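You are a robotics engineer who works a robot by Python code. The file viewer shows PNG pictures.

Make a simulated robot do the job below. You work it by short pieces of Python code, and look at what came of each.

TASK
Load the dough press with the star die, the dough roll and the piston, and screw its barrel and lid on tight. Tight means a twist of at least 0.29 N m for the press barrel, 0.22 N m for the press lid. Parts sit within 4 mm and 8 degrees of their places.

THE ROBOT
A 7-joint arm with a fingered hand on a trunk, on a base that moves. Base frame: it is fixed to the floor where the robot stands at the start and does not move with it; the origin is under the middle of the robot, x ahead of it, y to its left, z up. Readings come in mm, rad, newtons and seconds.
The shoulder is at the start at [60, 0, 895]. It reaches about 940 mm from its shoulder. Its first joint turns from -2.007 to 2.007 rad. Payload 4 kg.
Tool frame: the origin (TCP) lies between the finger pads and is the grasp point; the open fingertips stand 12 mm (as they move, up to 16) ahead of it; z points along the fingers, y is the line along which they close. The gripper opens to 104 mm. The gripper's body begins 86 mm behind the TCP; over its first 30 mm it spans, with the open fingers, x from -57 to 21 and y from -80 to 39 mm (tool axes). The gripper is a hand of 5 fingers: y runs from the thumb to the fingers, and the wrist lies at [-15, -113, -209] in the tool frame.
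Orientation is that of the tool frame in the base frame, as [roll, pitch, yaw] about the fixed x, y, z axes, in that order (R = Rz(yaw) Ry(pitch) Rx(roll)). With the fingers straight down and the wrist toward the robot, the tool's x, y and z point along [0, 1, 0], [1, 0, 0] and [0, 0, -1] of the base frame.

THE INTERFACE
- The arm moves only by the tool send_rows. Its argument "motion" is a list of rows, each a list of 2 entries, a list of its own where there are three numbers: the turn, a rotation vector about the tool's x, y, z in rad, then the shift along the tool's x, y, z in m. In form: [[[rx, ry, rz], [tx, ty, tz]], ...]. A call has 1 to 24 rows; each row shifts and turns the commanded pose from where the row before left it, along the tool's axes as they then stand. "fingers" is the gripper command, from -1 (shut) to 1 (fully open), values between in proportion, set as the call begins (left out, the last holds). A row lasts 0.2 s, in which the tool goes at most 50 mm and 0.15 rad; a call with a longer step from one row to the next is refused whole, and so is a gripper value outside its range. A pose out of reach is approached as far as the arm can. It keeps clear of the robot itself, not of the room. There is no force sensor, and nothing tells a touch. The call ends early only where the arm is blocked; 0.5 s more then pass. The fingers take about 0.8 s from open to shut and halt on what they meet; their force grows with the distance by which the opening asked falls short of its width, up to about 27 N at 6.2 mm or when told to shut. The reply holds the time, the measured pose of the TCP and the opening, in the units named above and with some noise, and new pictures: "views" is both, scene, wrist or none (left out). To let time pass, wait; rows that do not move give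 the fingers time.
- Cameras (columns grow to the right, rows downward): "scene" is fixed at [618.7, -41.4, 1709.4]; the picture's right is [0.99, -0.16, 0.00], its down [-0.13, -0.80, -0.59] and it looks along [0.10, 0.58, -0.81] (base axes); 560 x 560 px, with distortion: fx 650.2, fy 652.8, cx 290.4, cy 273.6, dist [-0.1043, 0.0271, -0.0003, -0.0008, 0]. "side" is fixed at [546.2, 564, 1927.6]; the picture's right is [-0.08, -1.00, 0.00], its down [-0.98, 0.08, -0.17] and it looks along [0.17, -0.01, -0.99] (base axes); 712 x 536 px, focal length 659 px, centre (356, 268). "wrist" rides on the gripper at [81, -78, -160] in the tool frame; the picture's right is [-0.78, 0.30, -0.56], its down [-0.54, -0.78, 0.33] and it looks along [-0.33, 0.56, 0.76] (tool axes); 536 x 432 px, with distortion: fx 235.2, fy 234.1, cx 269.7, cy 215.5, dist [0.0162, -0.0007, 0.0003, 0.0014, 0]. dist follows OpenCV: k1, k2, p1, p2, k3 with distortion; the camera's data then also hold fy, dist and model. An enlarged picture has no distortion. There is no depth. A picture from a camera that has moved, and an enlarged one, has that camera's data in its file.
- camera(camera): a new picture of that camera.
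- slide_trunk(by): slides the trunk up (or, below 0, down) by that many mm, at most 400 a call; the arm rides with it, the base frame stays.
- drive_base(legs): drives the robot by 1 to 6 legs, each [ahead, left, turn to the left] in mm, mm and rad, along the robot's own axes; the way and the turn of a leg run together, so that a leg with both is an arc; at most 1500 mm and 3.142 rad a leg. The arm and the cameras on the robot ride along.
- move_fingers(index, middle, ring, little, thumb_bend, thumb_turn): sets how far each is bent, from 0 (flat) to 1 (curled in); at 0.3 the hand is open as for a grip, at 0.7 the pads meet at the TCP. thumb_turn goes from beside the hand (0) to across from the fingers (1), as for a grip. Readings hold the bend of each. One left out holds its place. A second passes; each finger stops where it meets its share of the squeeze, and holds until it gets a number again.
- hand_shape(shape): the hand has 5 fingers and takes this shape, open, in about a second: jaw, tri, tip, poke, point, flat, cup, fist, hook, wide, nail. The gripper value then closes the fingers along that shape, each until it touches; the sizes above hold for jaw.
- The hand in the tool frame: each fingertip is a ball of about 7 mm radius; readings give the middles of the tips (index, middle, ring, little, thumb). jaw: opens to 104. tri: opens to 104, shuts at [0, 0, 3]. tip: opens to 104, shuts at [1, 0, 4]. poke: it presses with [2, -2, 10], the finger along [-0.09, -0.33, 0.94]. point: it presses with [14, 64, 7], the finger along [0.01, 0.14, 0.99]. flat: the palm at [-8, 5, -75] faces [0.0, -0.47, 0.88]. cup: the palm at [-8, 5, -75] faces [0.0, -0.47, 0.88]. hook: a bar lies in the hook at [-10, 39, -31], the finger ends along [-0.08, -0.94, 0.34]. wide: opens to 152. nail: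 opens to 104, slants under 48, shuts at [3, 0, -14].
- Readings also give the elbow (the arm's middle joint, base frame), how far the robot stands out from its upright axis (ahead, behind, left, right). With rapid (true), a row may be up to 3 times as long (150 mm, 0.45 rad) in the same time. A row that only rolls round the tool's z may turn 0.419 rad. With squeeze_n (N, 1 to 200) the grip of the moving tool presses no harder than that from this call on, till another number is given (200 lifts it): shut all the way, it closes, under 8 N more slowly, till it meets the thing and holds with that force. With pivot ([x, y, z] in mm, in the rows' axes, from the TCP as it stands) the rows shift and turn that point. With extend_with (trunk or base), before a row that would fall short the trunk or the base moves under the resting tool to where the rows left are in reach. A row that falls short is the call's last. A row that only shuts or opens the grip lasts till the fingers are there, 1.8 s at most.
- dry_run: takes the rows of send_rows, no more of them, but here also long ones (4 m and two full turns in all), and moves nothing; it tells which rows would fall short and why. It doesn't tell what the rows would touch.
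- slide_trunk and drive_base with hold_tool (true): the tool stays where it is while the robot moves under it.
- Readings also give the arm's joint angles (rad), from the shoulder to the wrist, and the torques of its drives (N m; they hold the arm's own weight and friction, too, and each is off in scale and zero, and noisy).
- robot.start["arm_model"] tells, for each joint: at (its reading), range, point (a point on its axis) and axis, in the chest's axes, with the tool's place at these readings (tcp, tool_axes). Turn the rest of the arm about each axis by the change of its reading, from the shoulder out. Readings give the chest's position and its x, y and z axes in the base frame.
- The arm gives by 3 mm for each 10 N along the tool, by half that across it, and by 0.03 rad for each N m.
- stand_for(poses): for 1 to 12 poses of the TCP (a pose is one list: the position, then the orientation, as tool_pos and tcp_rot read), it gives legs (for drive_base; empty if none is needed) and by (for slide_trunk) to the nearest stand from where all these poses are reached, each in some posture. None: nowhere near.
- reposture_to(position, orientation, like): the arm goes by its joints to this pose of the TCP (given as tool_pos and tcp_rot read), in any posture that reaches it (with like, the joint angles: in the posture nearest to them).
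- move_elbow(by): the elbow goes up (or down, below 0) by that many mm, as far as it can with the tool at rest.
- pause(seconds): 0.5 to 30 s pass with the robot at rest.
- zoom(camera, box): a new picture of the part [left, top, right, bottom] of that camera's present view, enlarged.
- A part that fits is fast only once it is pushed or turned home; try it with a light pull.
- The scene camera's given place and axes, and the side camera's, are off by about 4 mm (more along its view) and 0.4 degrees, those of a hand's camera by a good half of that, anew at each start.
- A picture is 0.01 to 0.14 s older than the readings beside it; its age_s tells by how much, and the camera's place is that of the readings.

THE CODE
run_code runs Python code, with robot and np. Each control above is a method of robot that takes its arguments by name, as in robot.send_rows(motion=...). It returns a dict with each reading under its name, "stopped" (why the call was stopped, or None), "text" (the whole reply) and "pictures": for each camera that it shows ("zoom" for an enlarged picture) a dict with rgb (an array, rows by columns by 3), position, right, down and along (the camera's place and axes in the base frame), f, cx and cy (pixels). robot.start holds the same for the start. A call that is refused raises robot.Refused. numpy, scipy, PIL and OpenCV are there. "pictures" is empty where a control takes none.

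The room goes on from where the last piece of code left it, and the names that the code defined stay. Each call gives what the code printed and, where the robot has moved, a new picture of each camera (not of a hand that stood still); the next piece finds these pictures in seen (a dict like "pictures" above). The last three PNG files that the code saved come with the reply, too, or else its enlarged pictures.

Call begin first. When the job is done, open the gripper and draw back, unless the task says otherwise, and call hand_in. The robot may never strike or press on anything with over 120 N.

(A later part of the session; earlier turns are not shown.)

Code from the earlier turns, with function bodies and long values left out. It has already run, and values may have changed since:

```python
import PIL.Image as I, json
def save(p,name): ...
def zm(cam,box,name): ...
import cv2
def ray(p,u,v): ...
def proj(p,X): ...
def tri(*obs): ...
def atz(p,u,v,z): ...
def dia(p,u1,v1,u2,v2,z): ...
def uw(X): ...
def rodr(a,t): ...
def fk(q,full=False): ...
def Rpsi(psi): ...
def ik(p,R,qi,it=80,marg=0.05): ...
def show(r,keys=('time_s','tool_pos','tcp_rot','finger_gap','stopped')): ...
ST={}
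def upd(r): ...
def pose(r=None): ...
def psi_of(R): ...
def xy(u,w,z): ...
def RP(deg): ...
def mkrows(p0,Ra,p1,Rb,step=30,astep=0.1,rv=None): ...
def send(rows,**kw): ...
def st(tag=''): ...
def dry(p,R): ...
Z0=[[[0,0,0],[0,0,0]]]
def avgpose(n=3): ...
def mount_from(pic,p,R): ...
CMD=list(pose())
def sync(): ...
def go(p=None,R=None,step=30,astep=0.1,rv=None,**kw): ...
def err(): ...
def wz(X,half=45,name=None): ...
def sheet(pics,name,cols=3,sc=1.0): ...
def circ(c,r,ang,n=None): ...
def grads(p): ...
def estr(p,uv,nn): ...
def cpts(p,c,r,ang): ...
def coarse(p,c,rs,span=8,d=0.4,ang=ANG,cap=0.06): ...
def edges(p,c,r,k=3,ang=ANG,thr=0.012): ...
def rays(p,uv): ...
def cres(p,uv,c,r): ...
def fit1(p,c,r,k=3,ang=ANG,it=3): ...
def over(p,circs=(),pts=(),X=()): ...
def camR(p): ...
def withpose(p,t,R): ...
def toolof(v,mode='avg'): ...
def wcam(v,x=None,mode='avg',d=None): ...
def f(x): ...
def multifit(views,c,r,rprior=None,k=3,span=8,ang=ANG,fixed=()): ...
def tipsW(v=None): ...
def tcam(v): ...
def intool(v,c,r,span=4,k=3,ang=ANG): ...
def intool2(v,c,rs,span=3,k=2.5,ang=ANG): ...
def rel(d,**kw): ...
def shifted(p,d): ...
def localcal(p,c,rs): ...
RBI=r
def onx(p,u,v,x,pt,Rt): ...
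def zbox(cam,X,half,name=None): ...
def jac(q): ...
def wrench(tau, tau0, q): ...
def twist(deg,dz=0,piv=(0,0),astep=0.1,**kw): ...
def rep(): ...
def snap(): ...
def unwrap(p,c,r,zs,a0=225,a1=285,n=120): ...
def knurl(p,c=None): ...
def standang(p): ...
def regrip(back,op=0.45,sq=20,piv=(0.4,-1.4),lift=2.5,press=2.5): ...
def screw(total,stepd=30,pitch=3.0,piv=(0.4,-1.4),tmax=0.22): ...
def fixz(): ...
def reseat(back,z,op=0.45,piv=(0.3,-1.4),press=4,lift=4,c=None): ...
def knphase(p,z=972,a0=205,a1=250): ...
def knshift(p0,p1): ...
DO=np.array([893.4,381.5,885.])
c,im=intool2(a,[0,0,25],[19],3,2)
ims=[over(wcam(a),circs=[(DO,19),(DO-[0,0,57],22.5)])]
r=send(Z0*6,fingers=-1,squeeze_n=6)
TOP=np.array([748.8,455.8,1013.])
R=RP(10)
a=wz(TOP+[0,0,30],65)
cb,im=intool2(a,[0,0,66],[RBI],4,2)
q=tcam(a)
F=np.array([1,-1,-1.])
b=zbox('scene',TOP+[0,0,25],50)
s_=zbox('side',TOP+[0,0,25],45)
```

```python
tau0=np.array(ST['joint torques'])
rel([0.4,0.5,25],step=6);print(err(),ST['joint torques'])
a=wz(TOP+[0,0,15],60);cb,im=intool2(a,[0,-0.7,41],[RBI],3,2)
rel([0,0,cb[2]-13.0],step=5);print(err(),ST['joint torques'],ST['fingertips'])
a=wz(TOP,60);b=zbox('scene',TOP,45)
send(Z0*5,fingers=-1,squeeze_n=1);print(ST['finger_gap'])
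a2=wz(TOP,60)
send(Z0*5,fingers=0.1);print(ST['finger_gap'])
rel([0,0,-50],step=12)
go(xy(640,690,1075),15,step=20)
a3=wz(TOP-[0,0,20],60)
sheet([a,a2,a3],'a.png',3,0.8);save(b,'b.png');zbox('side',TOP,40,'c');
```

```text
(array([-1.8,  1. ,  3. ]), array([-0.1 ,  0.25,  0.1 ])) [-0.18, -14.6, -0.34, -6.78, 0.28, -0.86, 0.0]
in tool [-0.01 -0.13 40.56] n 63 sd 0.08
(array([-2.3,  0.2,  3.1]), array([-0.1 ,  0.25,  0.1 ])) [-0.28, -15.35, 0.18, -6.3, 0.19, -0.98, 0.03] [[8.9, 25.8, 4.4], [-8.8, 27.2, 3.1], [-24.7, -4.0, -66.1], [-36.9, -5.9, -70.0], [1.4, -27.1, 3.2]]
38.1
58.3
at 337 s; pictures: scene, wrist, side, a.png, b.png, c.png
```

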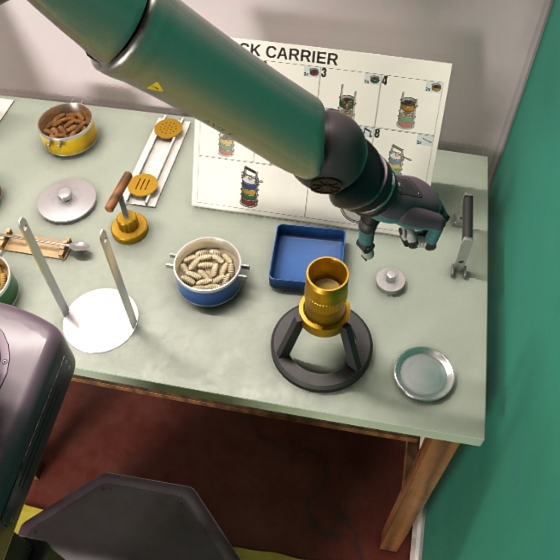

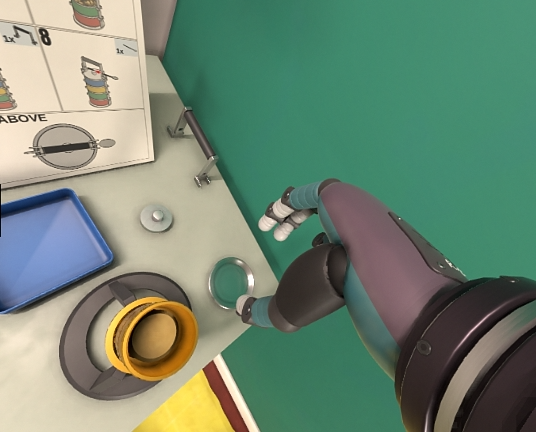

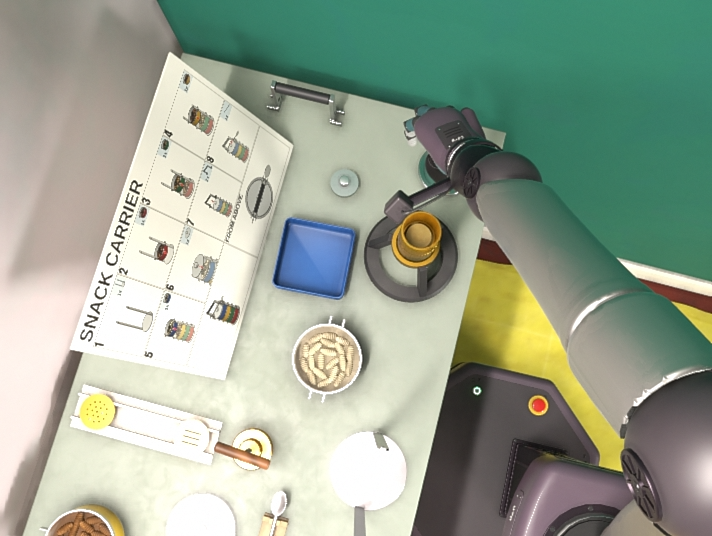

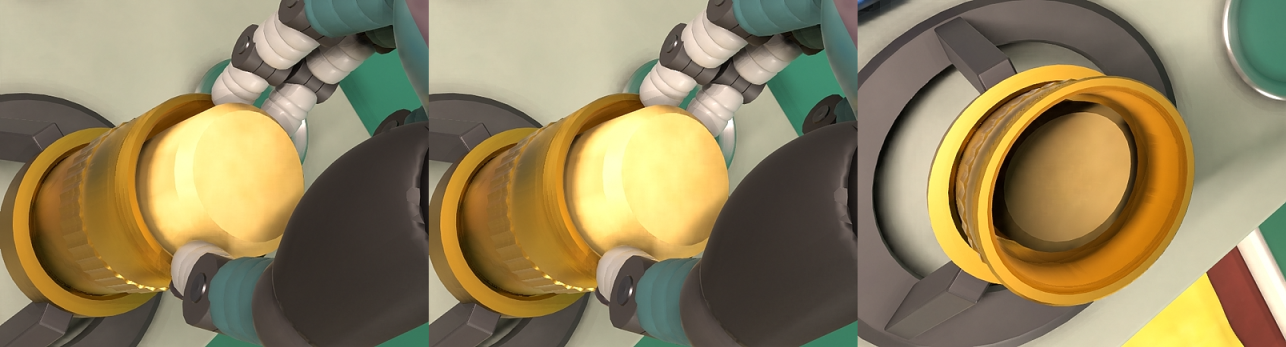

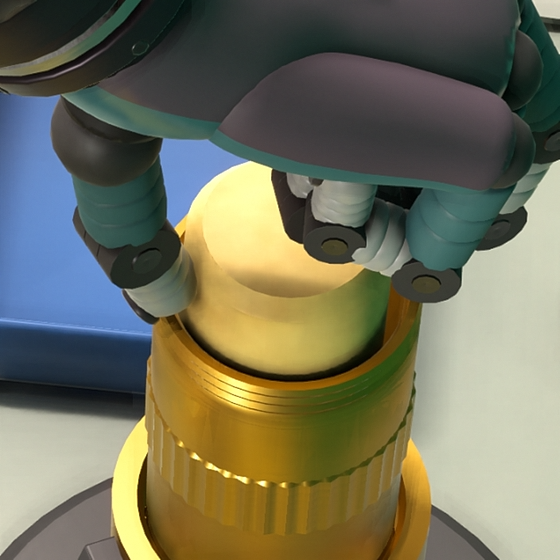

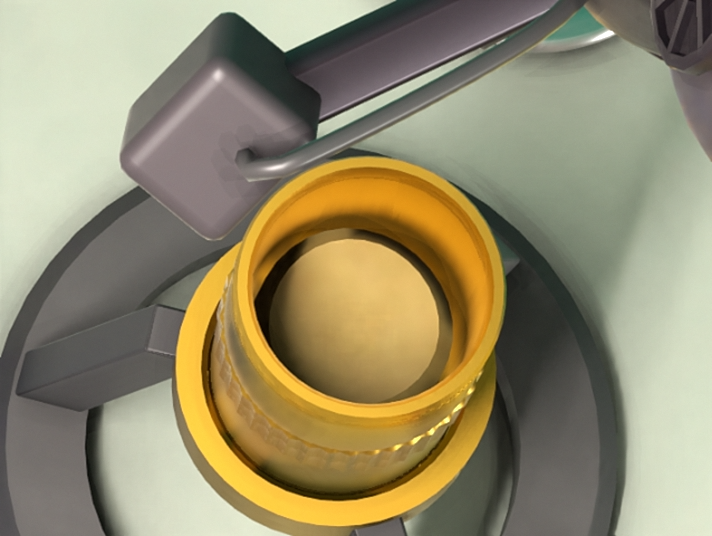

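```python
q=wcam(a3)
for z in (976,980,984): print(fit1(q,coarse(q,[748.8,455.8,z],[18],4,0.4),18,2)[:2])
CMD[0]=CMD[0]+[-1.2,0.3,2.5]
PI=np.array([884.9,557.4,832.]);PV=[]
go(xy(660,800,1075),-28,step=20,fingers=-0.2)
for uu,ww,z,psi in ((650,800,980,-10),(660,815,950,-45),(650,815,900,-28)):
    go(xy(uu,ww,z),psi,step=20);PV.append(wz(PI,36));print(err(),uw(ST['elbow']))
c,r,ims=multifit(PV,PI,24.1,k=2,span=5);sheet(ims,'a.png',3,0.8)
b=zbox('scene',PI,30);I.fromarray(over(b,circs=[(c,r),(c+[0,0,16],8)])).save('b.png')
```

```text
(array([751.717, 452.977, 976.   ]), np.float64(18.069379631712135))
(array([750.565, 454.98 , 980.   ]), np.float64(18.076116634581144))
(array([749.598, 456.693, 984.   ]), np.float64(18.063941919782682))
(array([ 0.2, -0.5,  0.7]), array([ 0.01,  0.03, -0.3 ])) [ 270.5  695.1 1400.3]
(array([-0.6, -0.9, -0.3]), array([-0.02,  0.06, -0.08])) [ 238.6  741.6 1275.2]
(array([0.1, 0.4, 0. ]), array([-0.22, -0.18, -0.01])) [ 241.3  739.4 1280.7]
   [885.172 556.992 832.   ] 24.01 108 0.07
   [884.008 557.436 832.   ] 24.09 119 0.05
   [883.74  557.861 832.   ] 24.01 114 0.06
fit [884.217 557.75  832.811  23.973] +- [0.273 0.566 1.379 0.121]
at 345 s; pictures: scene, wrist, side, a.png, b.png
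```

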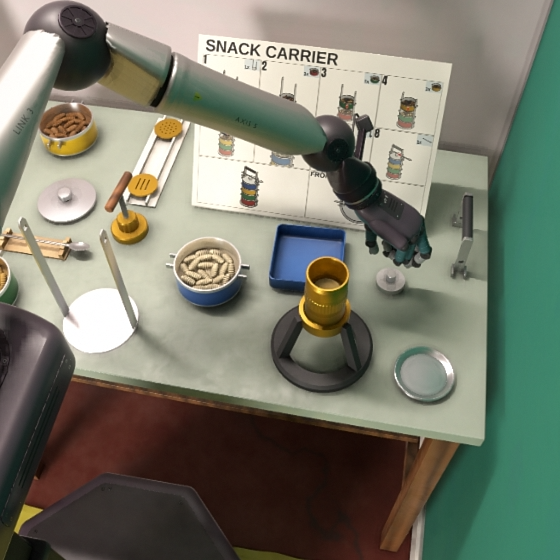

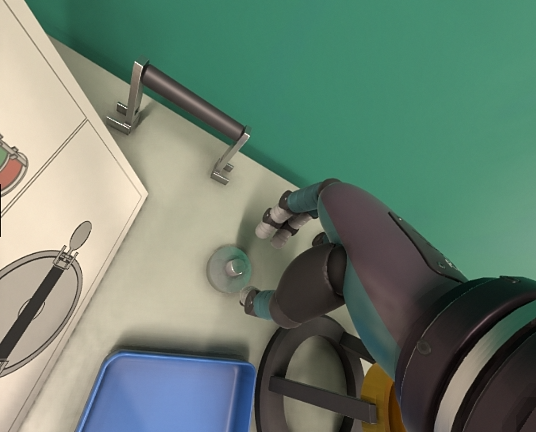

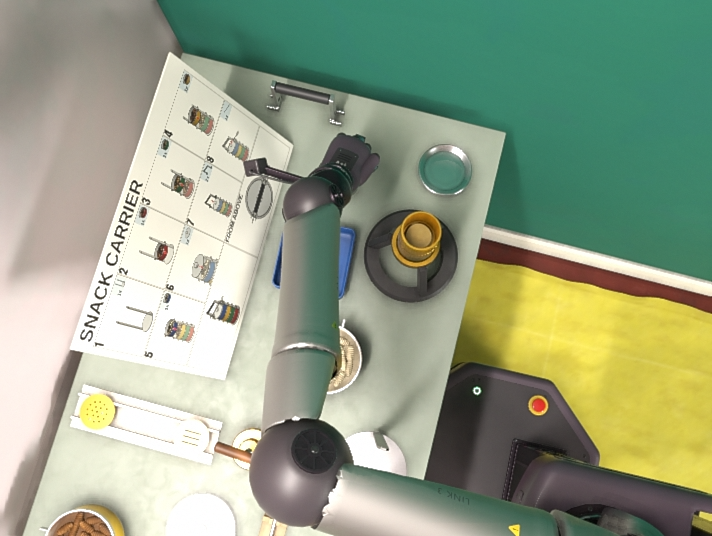

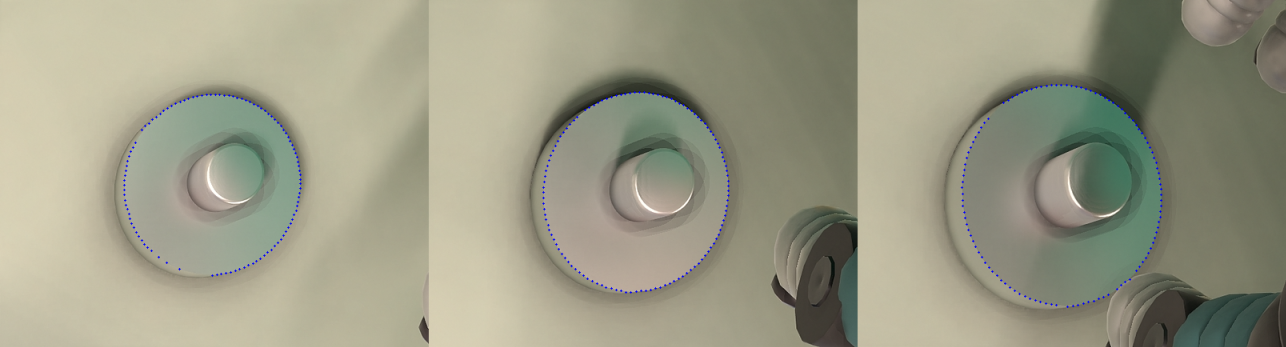

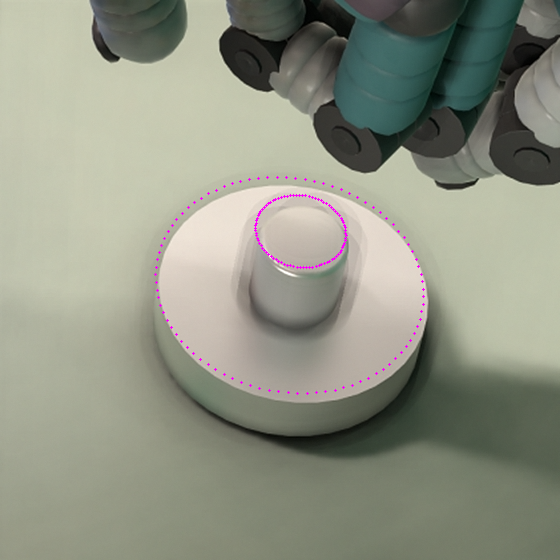

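```python
PI=np.array([884.3,557.5,831.5]);RPi=24.05;R=RP(-28)
go(PI+[0,0,32],R,step=10,fingers=-0.35);print(err(),ST['finger_gap'])
a=wz(PI,40);c,im=intool2(a,[0,0,32],[RPi],3,2)
if np.linalg.norm(c[:2])<3.5:
    rel([c[0],c[1]+1.0,c[2]-14],step=4);print(err(),ST['fingertips'],ST['joint torques'])
    a=wz(PI,45);c,im2=intool2(a,[0,-1,14],[RPi],3,2)
    sheet([im,im2],'a.png',2);zbox('scene',PI+[0,0,10],35,'b')
```

```text
(array([ 0.2, -0.1, -0.1]), array([-0.18, -0.33, -0.01])) 33.4
in tool [-0.24 -0.92 31.24] n 102 sd 0.07
(array([0.7, 0. , 0.7]), array([-0.18, -0.33, -0.01])) [[8.8, 23.0, 3.6], [-9.0, 24.6, 3.8], [-25.3, -6.7, -54.8], [-37.0, -8.2, -61.6], [-0.7, -24.2, 3.1]] [-0.61, -22.38, -8.1, -3.08, -0.05, -0.63, 0.01]
in tool [-0.24 -1.03 15.13] n 95 sd 0.08
at 348 s; pictures: scene, wrist, side, a.png, b.png
```

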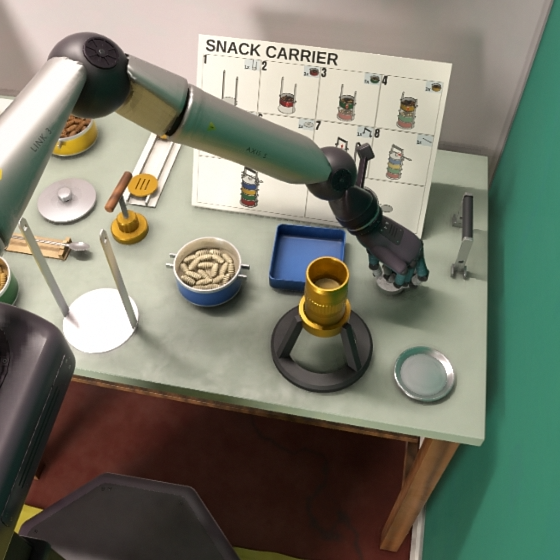

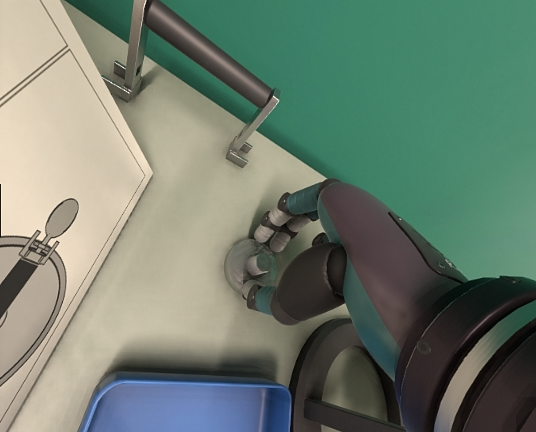

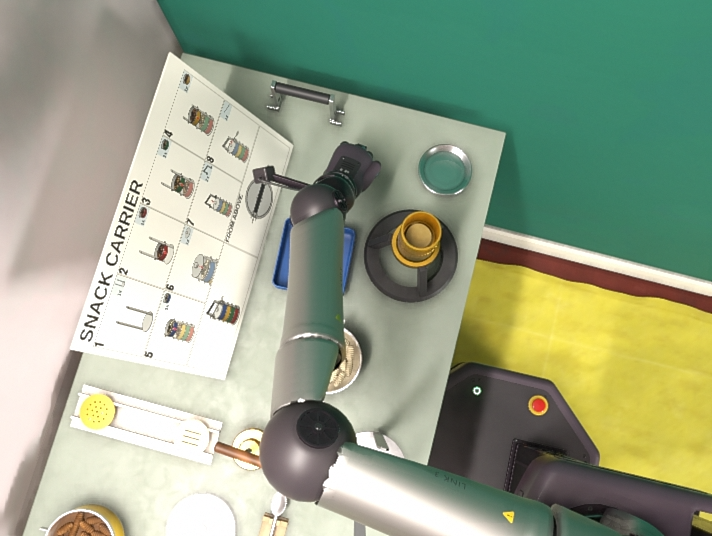

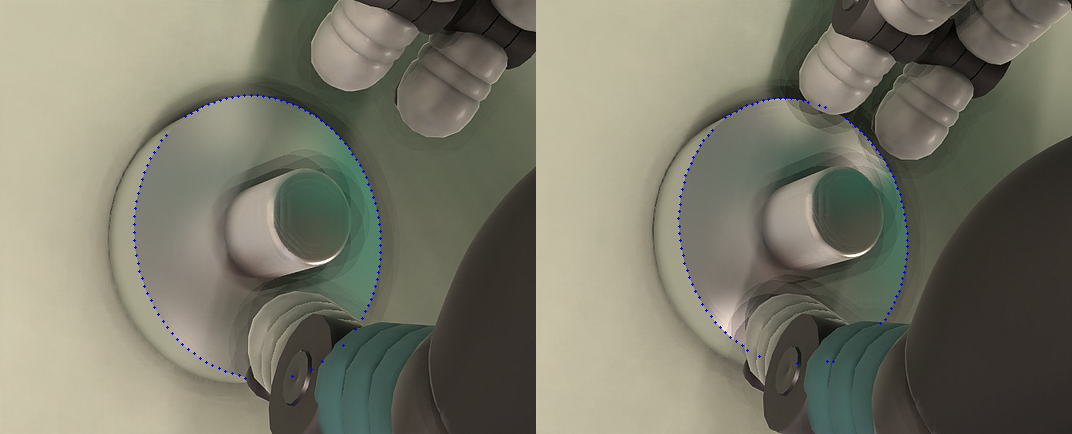

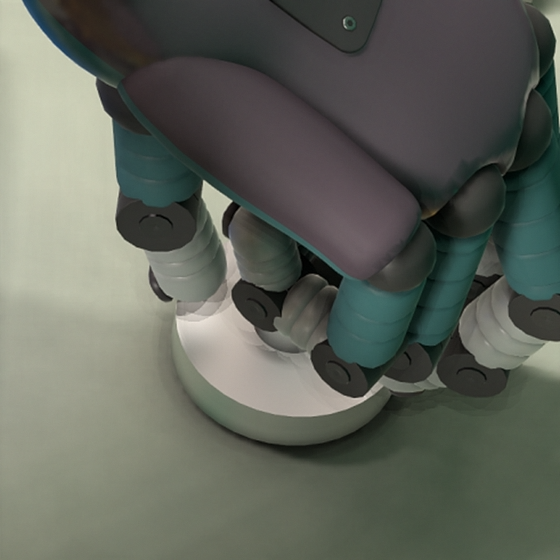

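```python
rel([-0.2,0.3,1.5],step=2)
r=send(Z0*6,fingers=-1,squeeze_n=5);print(r['finger_gap'],r['fingertips'])
a=wz(PI,45);c,im=intool2(a,[0,-1,13.6],[RPi],3,2)
rel([0,0,-20],step=4);print(ST['finger_gap'],ST['fingertips'])
b=wz(PI+[0,0,20],45);c,im2=intool2(b,c,[RPi],3,2);PT_=c
sheet([im,im2],'a.png',2);zbox('scene',PI+[0,0,25],35,'b');
```

```text
9.0 [[8.1, 5.0, 5.2], [-8.9, 6.0, 3.9], [-26.2, -6.2, -60.8], [-36.5, -6.5, -66.7], [-0.2, -17.9, 2.3]]
in tool [-1.85 -4.09 13.62] n 80 sd 0.11
7.9 [[8.1, 5.0, 5.2], [-8.2, 6.1, 2.9], [-25.2, -4.7, -63.0], [-37.1, -6.0, -68.5], [-0.2, -17.9, 2.3]]
in tool [-1.73 -4.35 12.54] n 81 sd 0.11
at 353 s; pictures: scene, wrist, side, a.png, b.png
```

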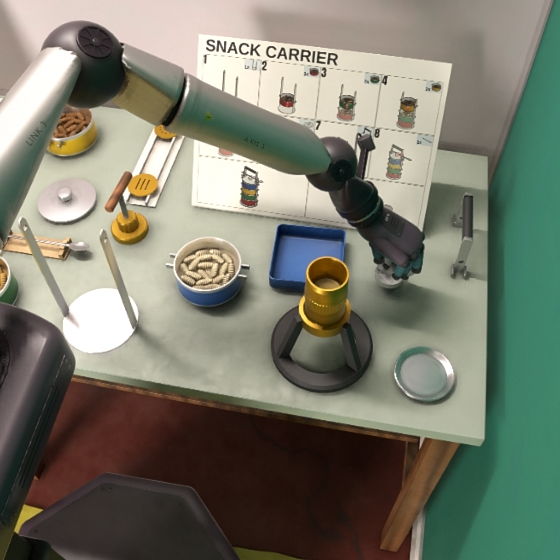

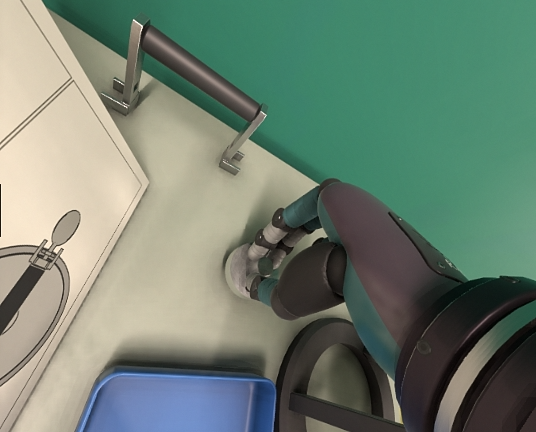

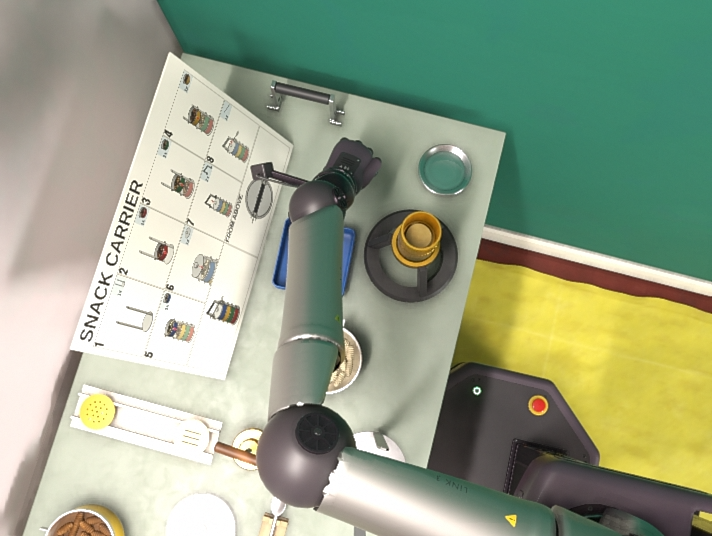

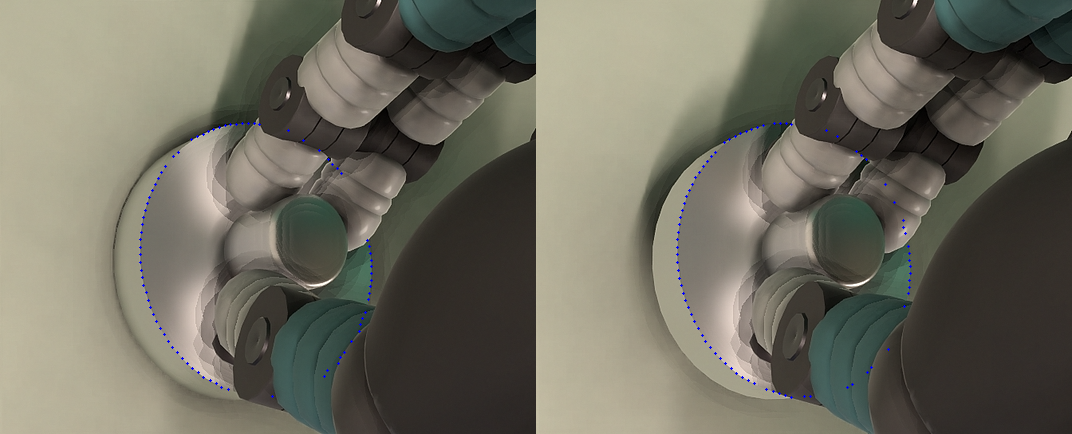

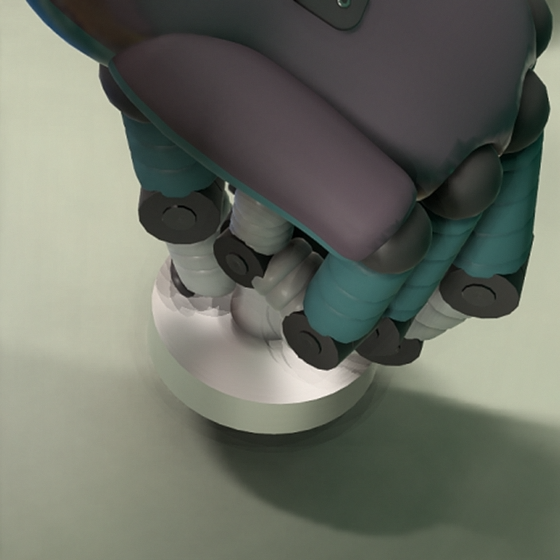

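```python
go(xy(657,805,1070),-28,step=20)
R=RP(0);P=TOP-R@np.array([-1.7,-4.3,0]);go(P+[0,0,57],R,step=18)
go(P+[0,0,32],R,step=6);print(err())
a=wz(TOP+[0,0,12],55);cb,im=intool2(a,[-1.7,-4.3,32],[RBI],3,2);cp,im2=intool2(a,PT_,[RPi],2,2)
ck,im3=intool2(a,cp-[0,0,16],[7.5],2,2)
sheet([im,im2],'a.png',2)
pt,Rt=toolof(a);X=pt+Rt@cp
b=zbox('scene',TOP+[0,0,12],35);I.fromarray(over(b,circs=[(TOP,RBI),(X,RPi),(X-[0,0,10],RPi)])).save('b.png')
s_=zbox('side',TOP+[0,0,12],40);I.fromarray(over(s_,circs=[(TOP,RBI),(X,RPi),(X-[0,0,10],RPi)])).save('c.png');print(X,pt+Rt@cb)
```

```text
(array([-0.9, -0.5,  1.8]), array([-0.11,  0.21, -0.22]))
in tool [-1.05 -4.07 29.94] n 64 sd 0.13
in tool [-1.83 -4.07 12.75] n 63 sd 0.14
in tool [-1.81 -3.98 -2.58] n 93 sd 0.13
[ 748.444  455.616 1033.043] [ 748.374  456.378 1015.854]
at 359 s; pictures: scene, wrist, side, a.png, b.png, c.png
```

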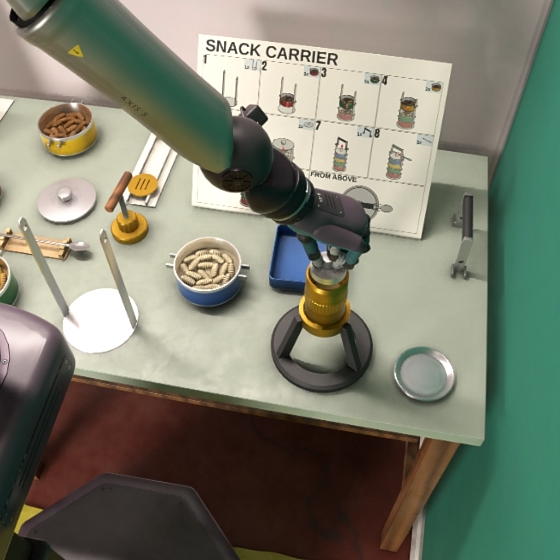

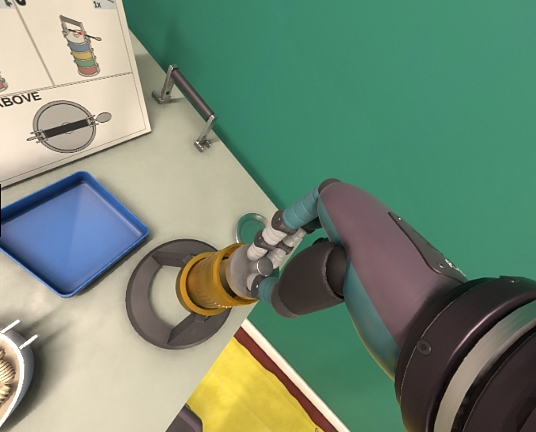

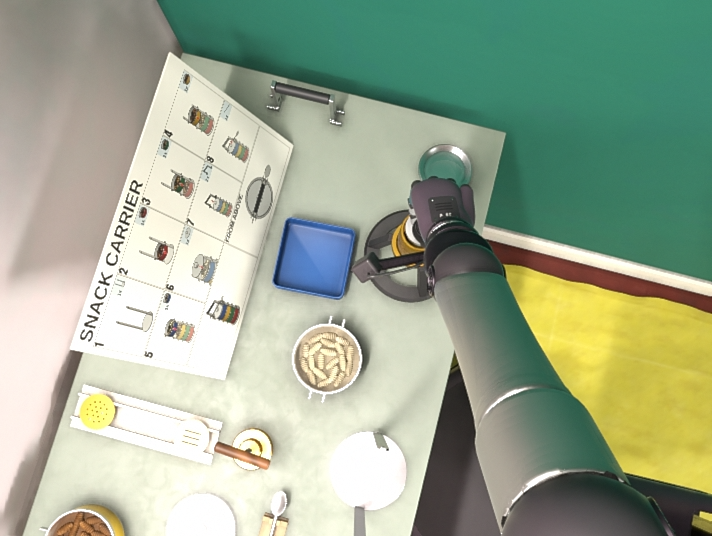

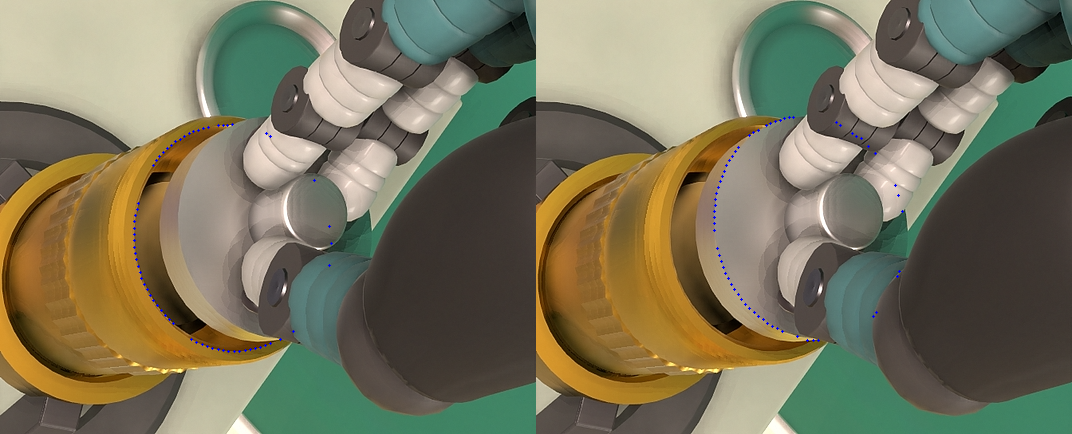

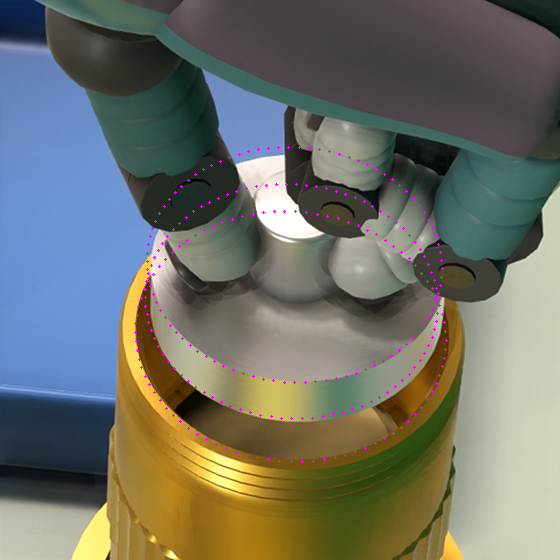

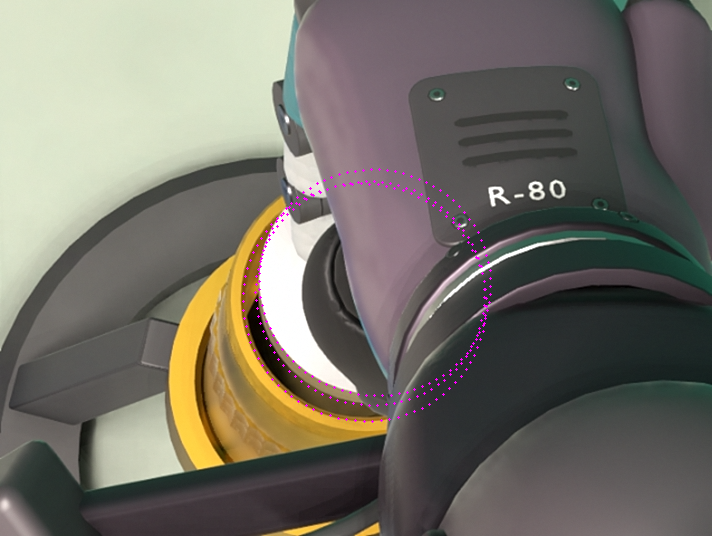

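```python
rel([0.3,0.3,5],step=2.5);tau0=np.array(ST['joint torques']);print(err(),tau0)
ims=[];ok=True
for dz in (4,4,7,7):
    rel([0,0,dz],step=2);a=wz(TOP+[0,0,5],55);ims.append(a)
    w_=wrench(ST['joint torques'],tau0,ST['joint angles']);print(err()[0],w_,ST['finger_gap'])
    ck2,_=intool2(a,ck,[7.5],1.5,2)
    if abs(ck2[1]-ck[1])+abs(ck2[0]-ck[0])>2.5 or w_[2]>5: print('halt');break
sheet(ims,'a.png',2,0.9);zbox('scene',TOP+[0,0,5],35,'b');
```

```text
(array([-0.3, -0.3,  2.1]), array([-0.11,  0.21, -0.22])) [ -0.44 -14.07  -2.02  -6.28   0.21  -0.96   0.02]
[-1.   0.5  0.1] [ 0.47 -3.3  -6.04  0.17 -0.57  0.52] 6.0
in tool [-1.98 -3.22 -1.68] n 98 sd 0.13
[-0.7  0.2  0. ] [-1.23  0.5  -1.49  0.28  0.52 -0.34] 6.0
in tool [-2.31 -2.97 -1.05] n 91 sd 0.12
[-0.7  0.2 -0.7] [ 1.57 -3.58 -5.24 -0.03 -0.83  0.54] 6.1
in tool [-1.9  -3.2  -1.73] n 94 sd 0.12
[-1.2 -0.6 -0.3] [-1.72 -2.56 -2.58 -0.22  0.66 -0.33] 6.3
in tool [-2.64 -2.62 -0.54] n 87 sd 0.11
at 365 s; pictures: scene, wrist, side, a.png, b.png
```

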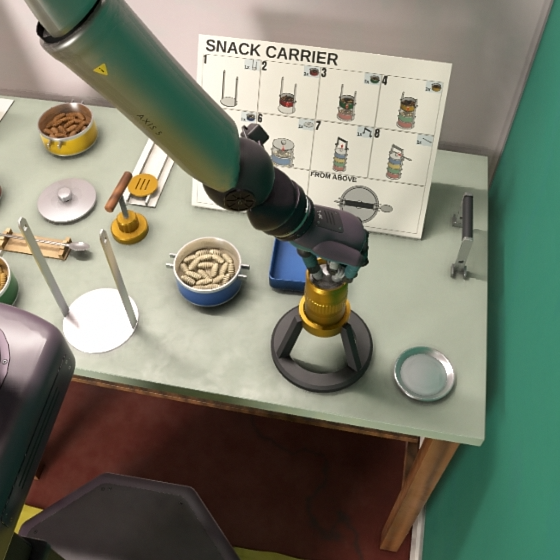

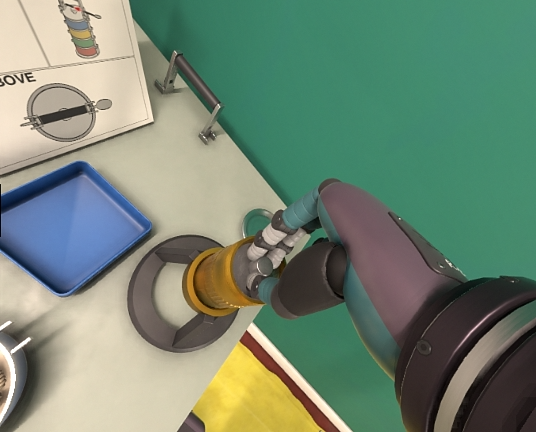

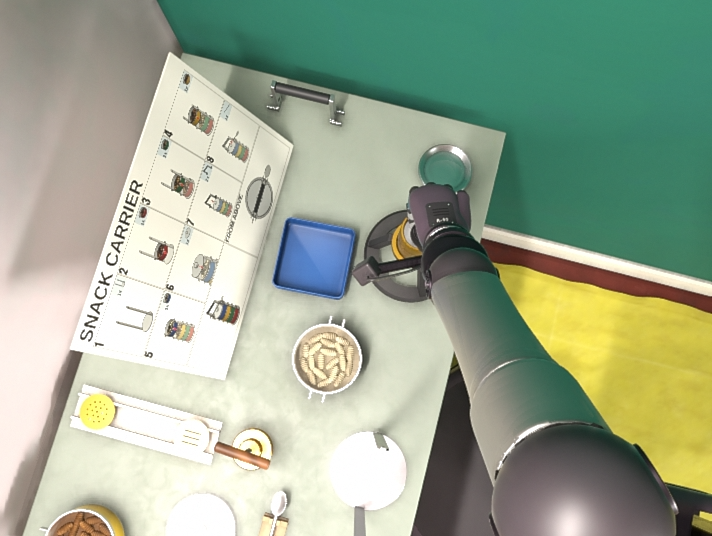

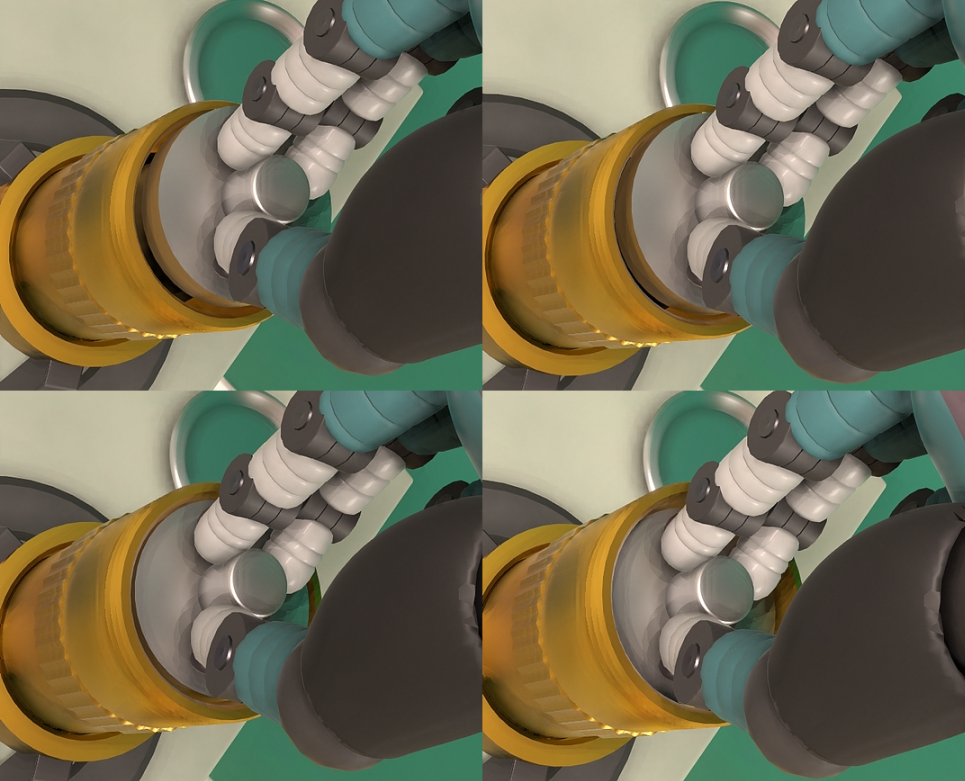

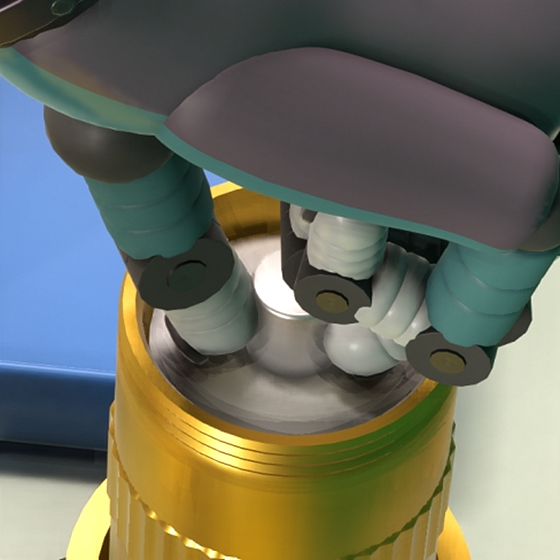

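```python
print(ST['bend'],ST['fingertips'])
bd=ST['bend']
r=upd(robot.move_fingers(index=bd[0]-0.045,middle=bd[1]-0.045,thumb_bend=bd[4]-0.035));print(r['bend'],r['fingertips'],r['finger_gap'])
a=wz(TOP+[0,0,5],55,'a');zbox('scene',TOP+[0,0,5],35,'b');
```

```text
[0.7, 0.7, 1.0, 1.0, 0.63, 1.0] [[8.4, 4.8, 3.6], [-9.1, 6.3, 2.7], [-25.1, -5.5, -64.4], [-37.1, -6.0, -68.5], [1.3, -17.3, 3.3]]
[0.68, 0.69, 1.0, 1.0, 0.58, 1.0] [[7.8, 9.8, 4.2], [-10.6, 11.1, 1.9], [-25.7, -4.6, -63.9], [-36.9, -6.3, -70.2], [-1.1, -21.3, 2.1]] 18.0
at 366 s; pictures: scene, wrist, side, a.png, b.png
```

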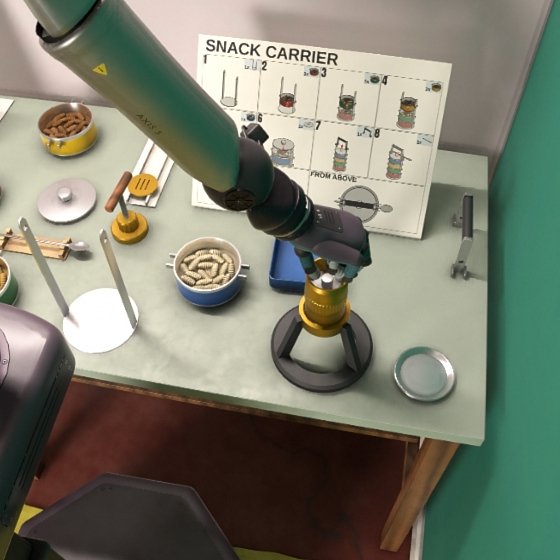

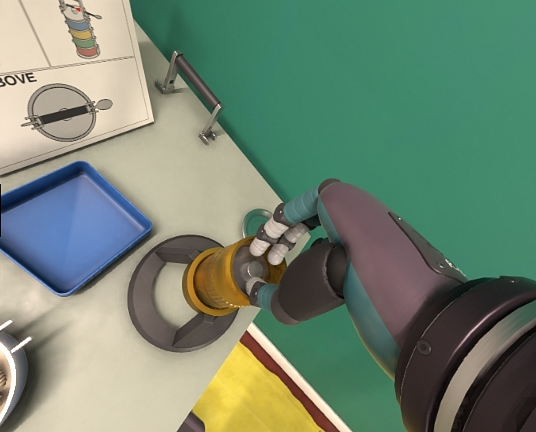

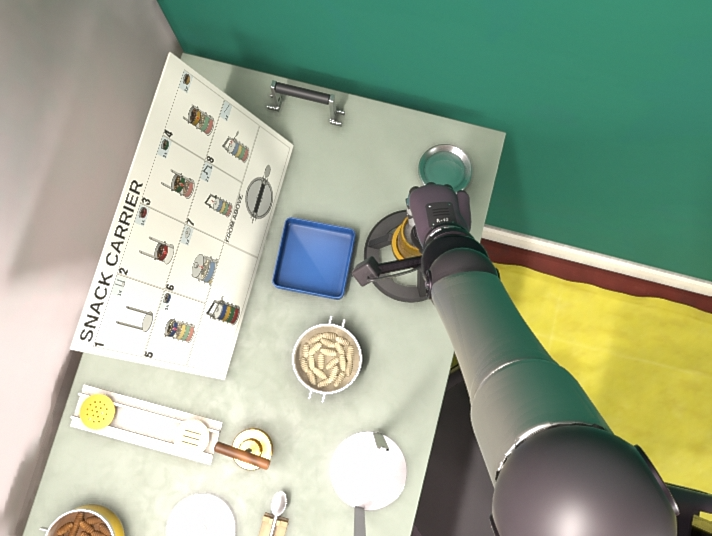

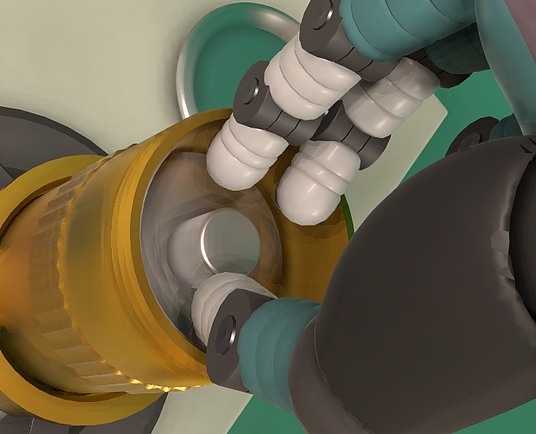

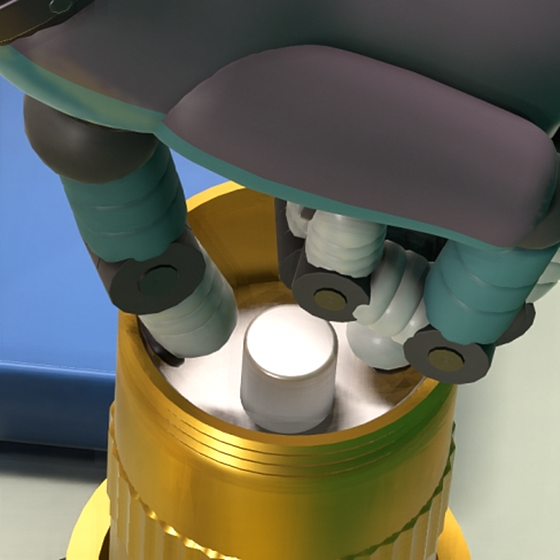

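```python
rel([0,0,-50],step=8)
send(Z0*3,fingers=0.5,squeeze_n=200)
KV=[]
for uu,ww,z,psi in ((625,680,1075,15),(600,625,1075,-25),(640,735,1075,70)):
    go(xy(uu,ww,z),psi,step=20);KV.append(wz(TOP-[0,0,15],55))
c,r,ims=multifit(KV,np.array([748.8,455.8,1005.]),7.6,k=2,span=4)
c2,r2,ims2=multifit(KV,np.array([748.8,455.8,1014.]),25.8,k=2,span=3)
sheet([over(wcam(v),circs=[(c,r),(c-[0,0,16],24),(c2,r2)]) for v in KV],'a.png',3,0.85)
```

```text
[ 749.962  455.254 1005.   ] 7.7 109 0.12
   [ 748.673  454.336 1005.   ] 7.55 106 0.17
   [ 750.812  456.056 1005.   ] 7.7 106 0.12
fit [ 749.379  455.867 1010.705    7.461] +- [0.26  0.302 1.722 0.058]
   [ 749.605  455.67  1014.   ] 25.89 120 0.08
   [ 748.661  454.901 1014.   ] 25.98 120 0.05
   [ 750.395  456.62  1014.   ] 25.96 120 0.04
fit [ 749.192  456.276 1018.53    25.419] +- [0.258 0.299 1.657 0.191]
at 377 s; pictures: scene, wrist, side, a.png
```

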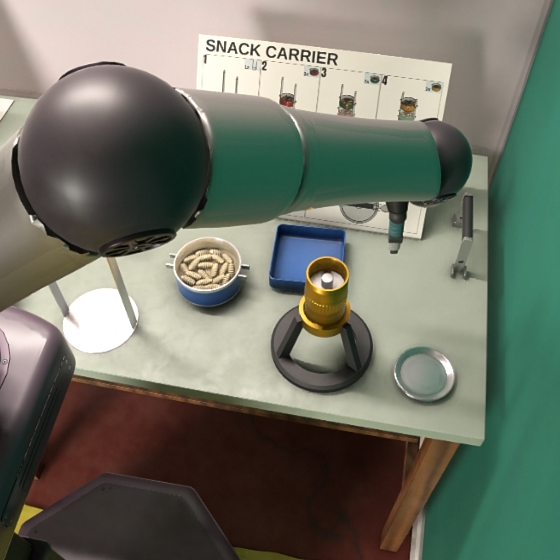

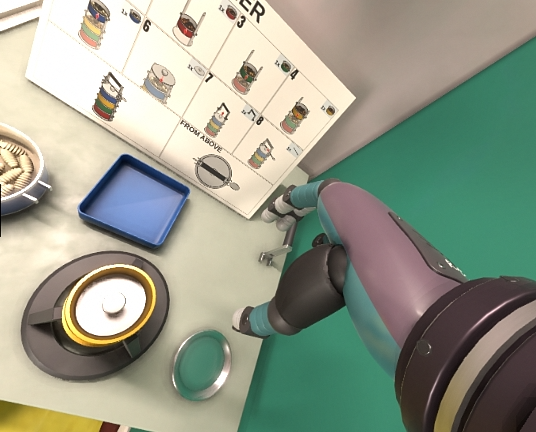

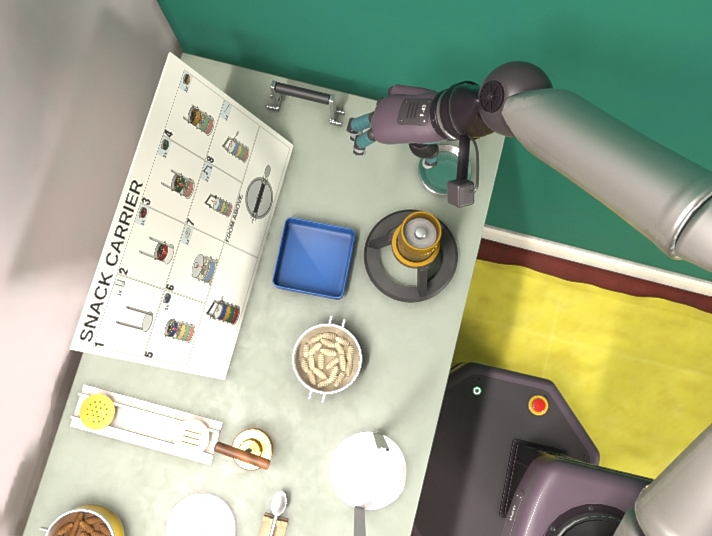

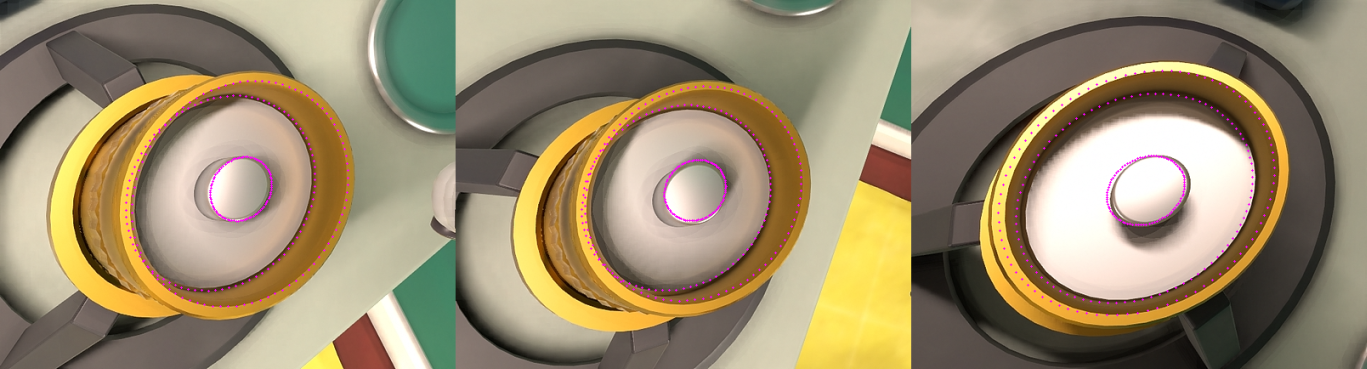

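```python
go(xy(560,740,1130),40,step=25)
r=upd(robot.hand_shape(shape='jaw'))
go(xy(220,850,1130),0,step=30,fingers=0.6);st()
LID=np.array([453.5,741.5,836.5]);LV=[]
for uu,ww,z,psi in ((190,830,1010,-23.6),(150,800,1000,-23.6),(170,850,1020,40)):
    go(xy(uu,ww,z),psi,step=20);LV.append(wz(LID+[0,0,45],62));print(err(),uw(ST['elbow']))
sheet(LV,'a.png',3,0.9)
```

```text
t 383.5 p [ 482.6  733.2 1129.3] uw [219.8 849.8] psi 0.3 tilt [-0.09 -0.  ] gap 84.8 elb [  87.9  519.4 1544.8] q [-0.7   0.49 -0.66  1.85 -0.47  0.82  1.69]
(array([ 1.8, -0.8,  0.9]), array([-0.29, -0.1 , -0.05])) [  26.1  589.4 1472.3]
(array([ 0.6, -1.1,  2. ]), array([-0.29, -0.1 , -0.17])) [   7.2  568.2 1470.8]
(array([-0.1,  0.9,  0.2]), array([-0.23, -0.08,  0.  ])) [  40.8  552.2 1506.4]
at 390 s; pictures: scene, wrist, side, a.png
```

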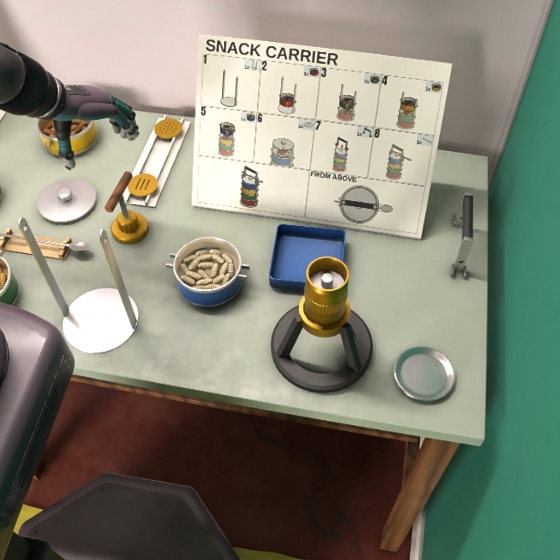

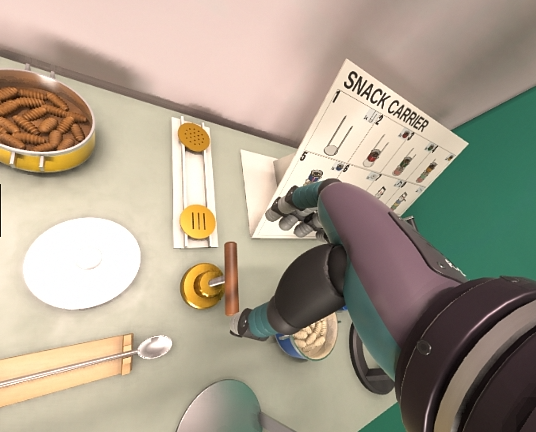

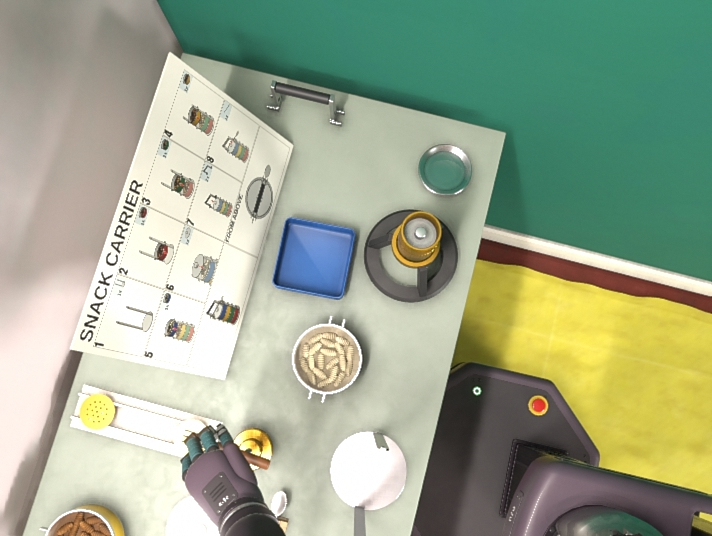

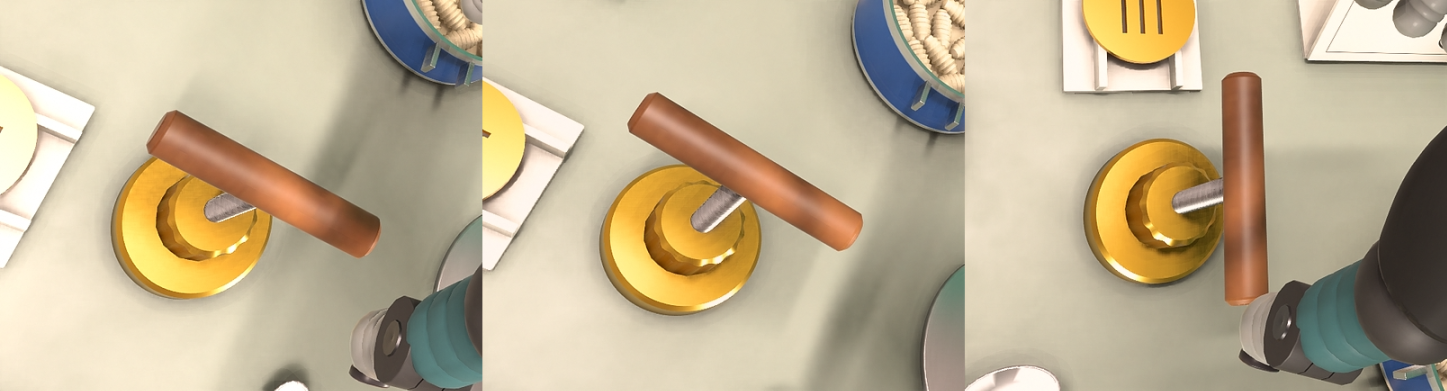

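```python
c,r,ims=multifit(LV,LID,31,k=2,span=4)
Q=[wcam(v) for v in LV]
h1=tri((Q[0],180,146),(Q[1],178,124),(Q[2],308,82));h2=tri((Q[0],410,263),(Q[1],411,256),(Q[2],313,334));print(h1,h2)
hd=h1[0]-h2[0];print((h1[0]+h2[0])/2,np.linalg.norm(hd),np.degrees(np.arctan2(hd[1],hd[0])))
print('handle dia',np.linalg.norm(atz(Q[2],285,200,924)-atz(Q[2],333,200,924)))
LID=c;RL=r
b=zbox('scene',LID+[0,0,45],45);q=b
sheet([over(q,circs=[(c,r),(c-[0,0,15],33),(c+[0,0,23],16.7)],X=[h1[0],h2[0]]) for q in Q+[b]],'a.png',2,0.9)
```

```text
[451.368 742.891 836.5  ] 31.34 58 0.2
   [451.932 742.229 836.5  ] 30.57 81 0.1
   [452.598 743.333 836.5  ] 30.62 86 0.11
fit [450.371 744.174 843.471  30.182] +- [0.475 0.377 1.664 0.152]
(array([466.5, 780.9, 928.1]), [1.0, 1.3, 0.9]) (array([436.5, 705.3, 922.6]), [0.5, 0.6, 0.8])
[451.5  743.1  925.35] 81.52061089074347 68.35556485928602
handle dia 17.731386733673276
at 390 s; pictures: a.png
```

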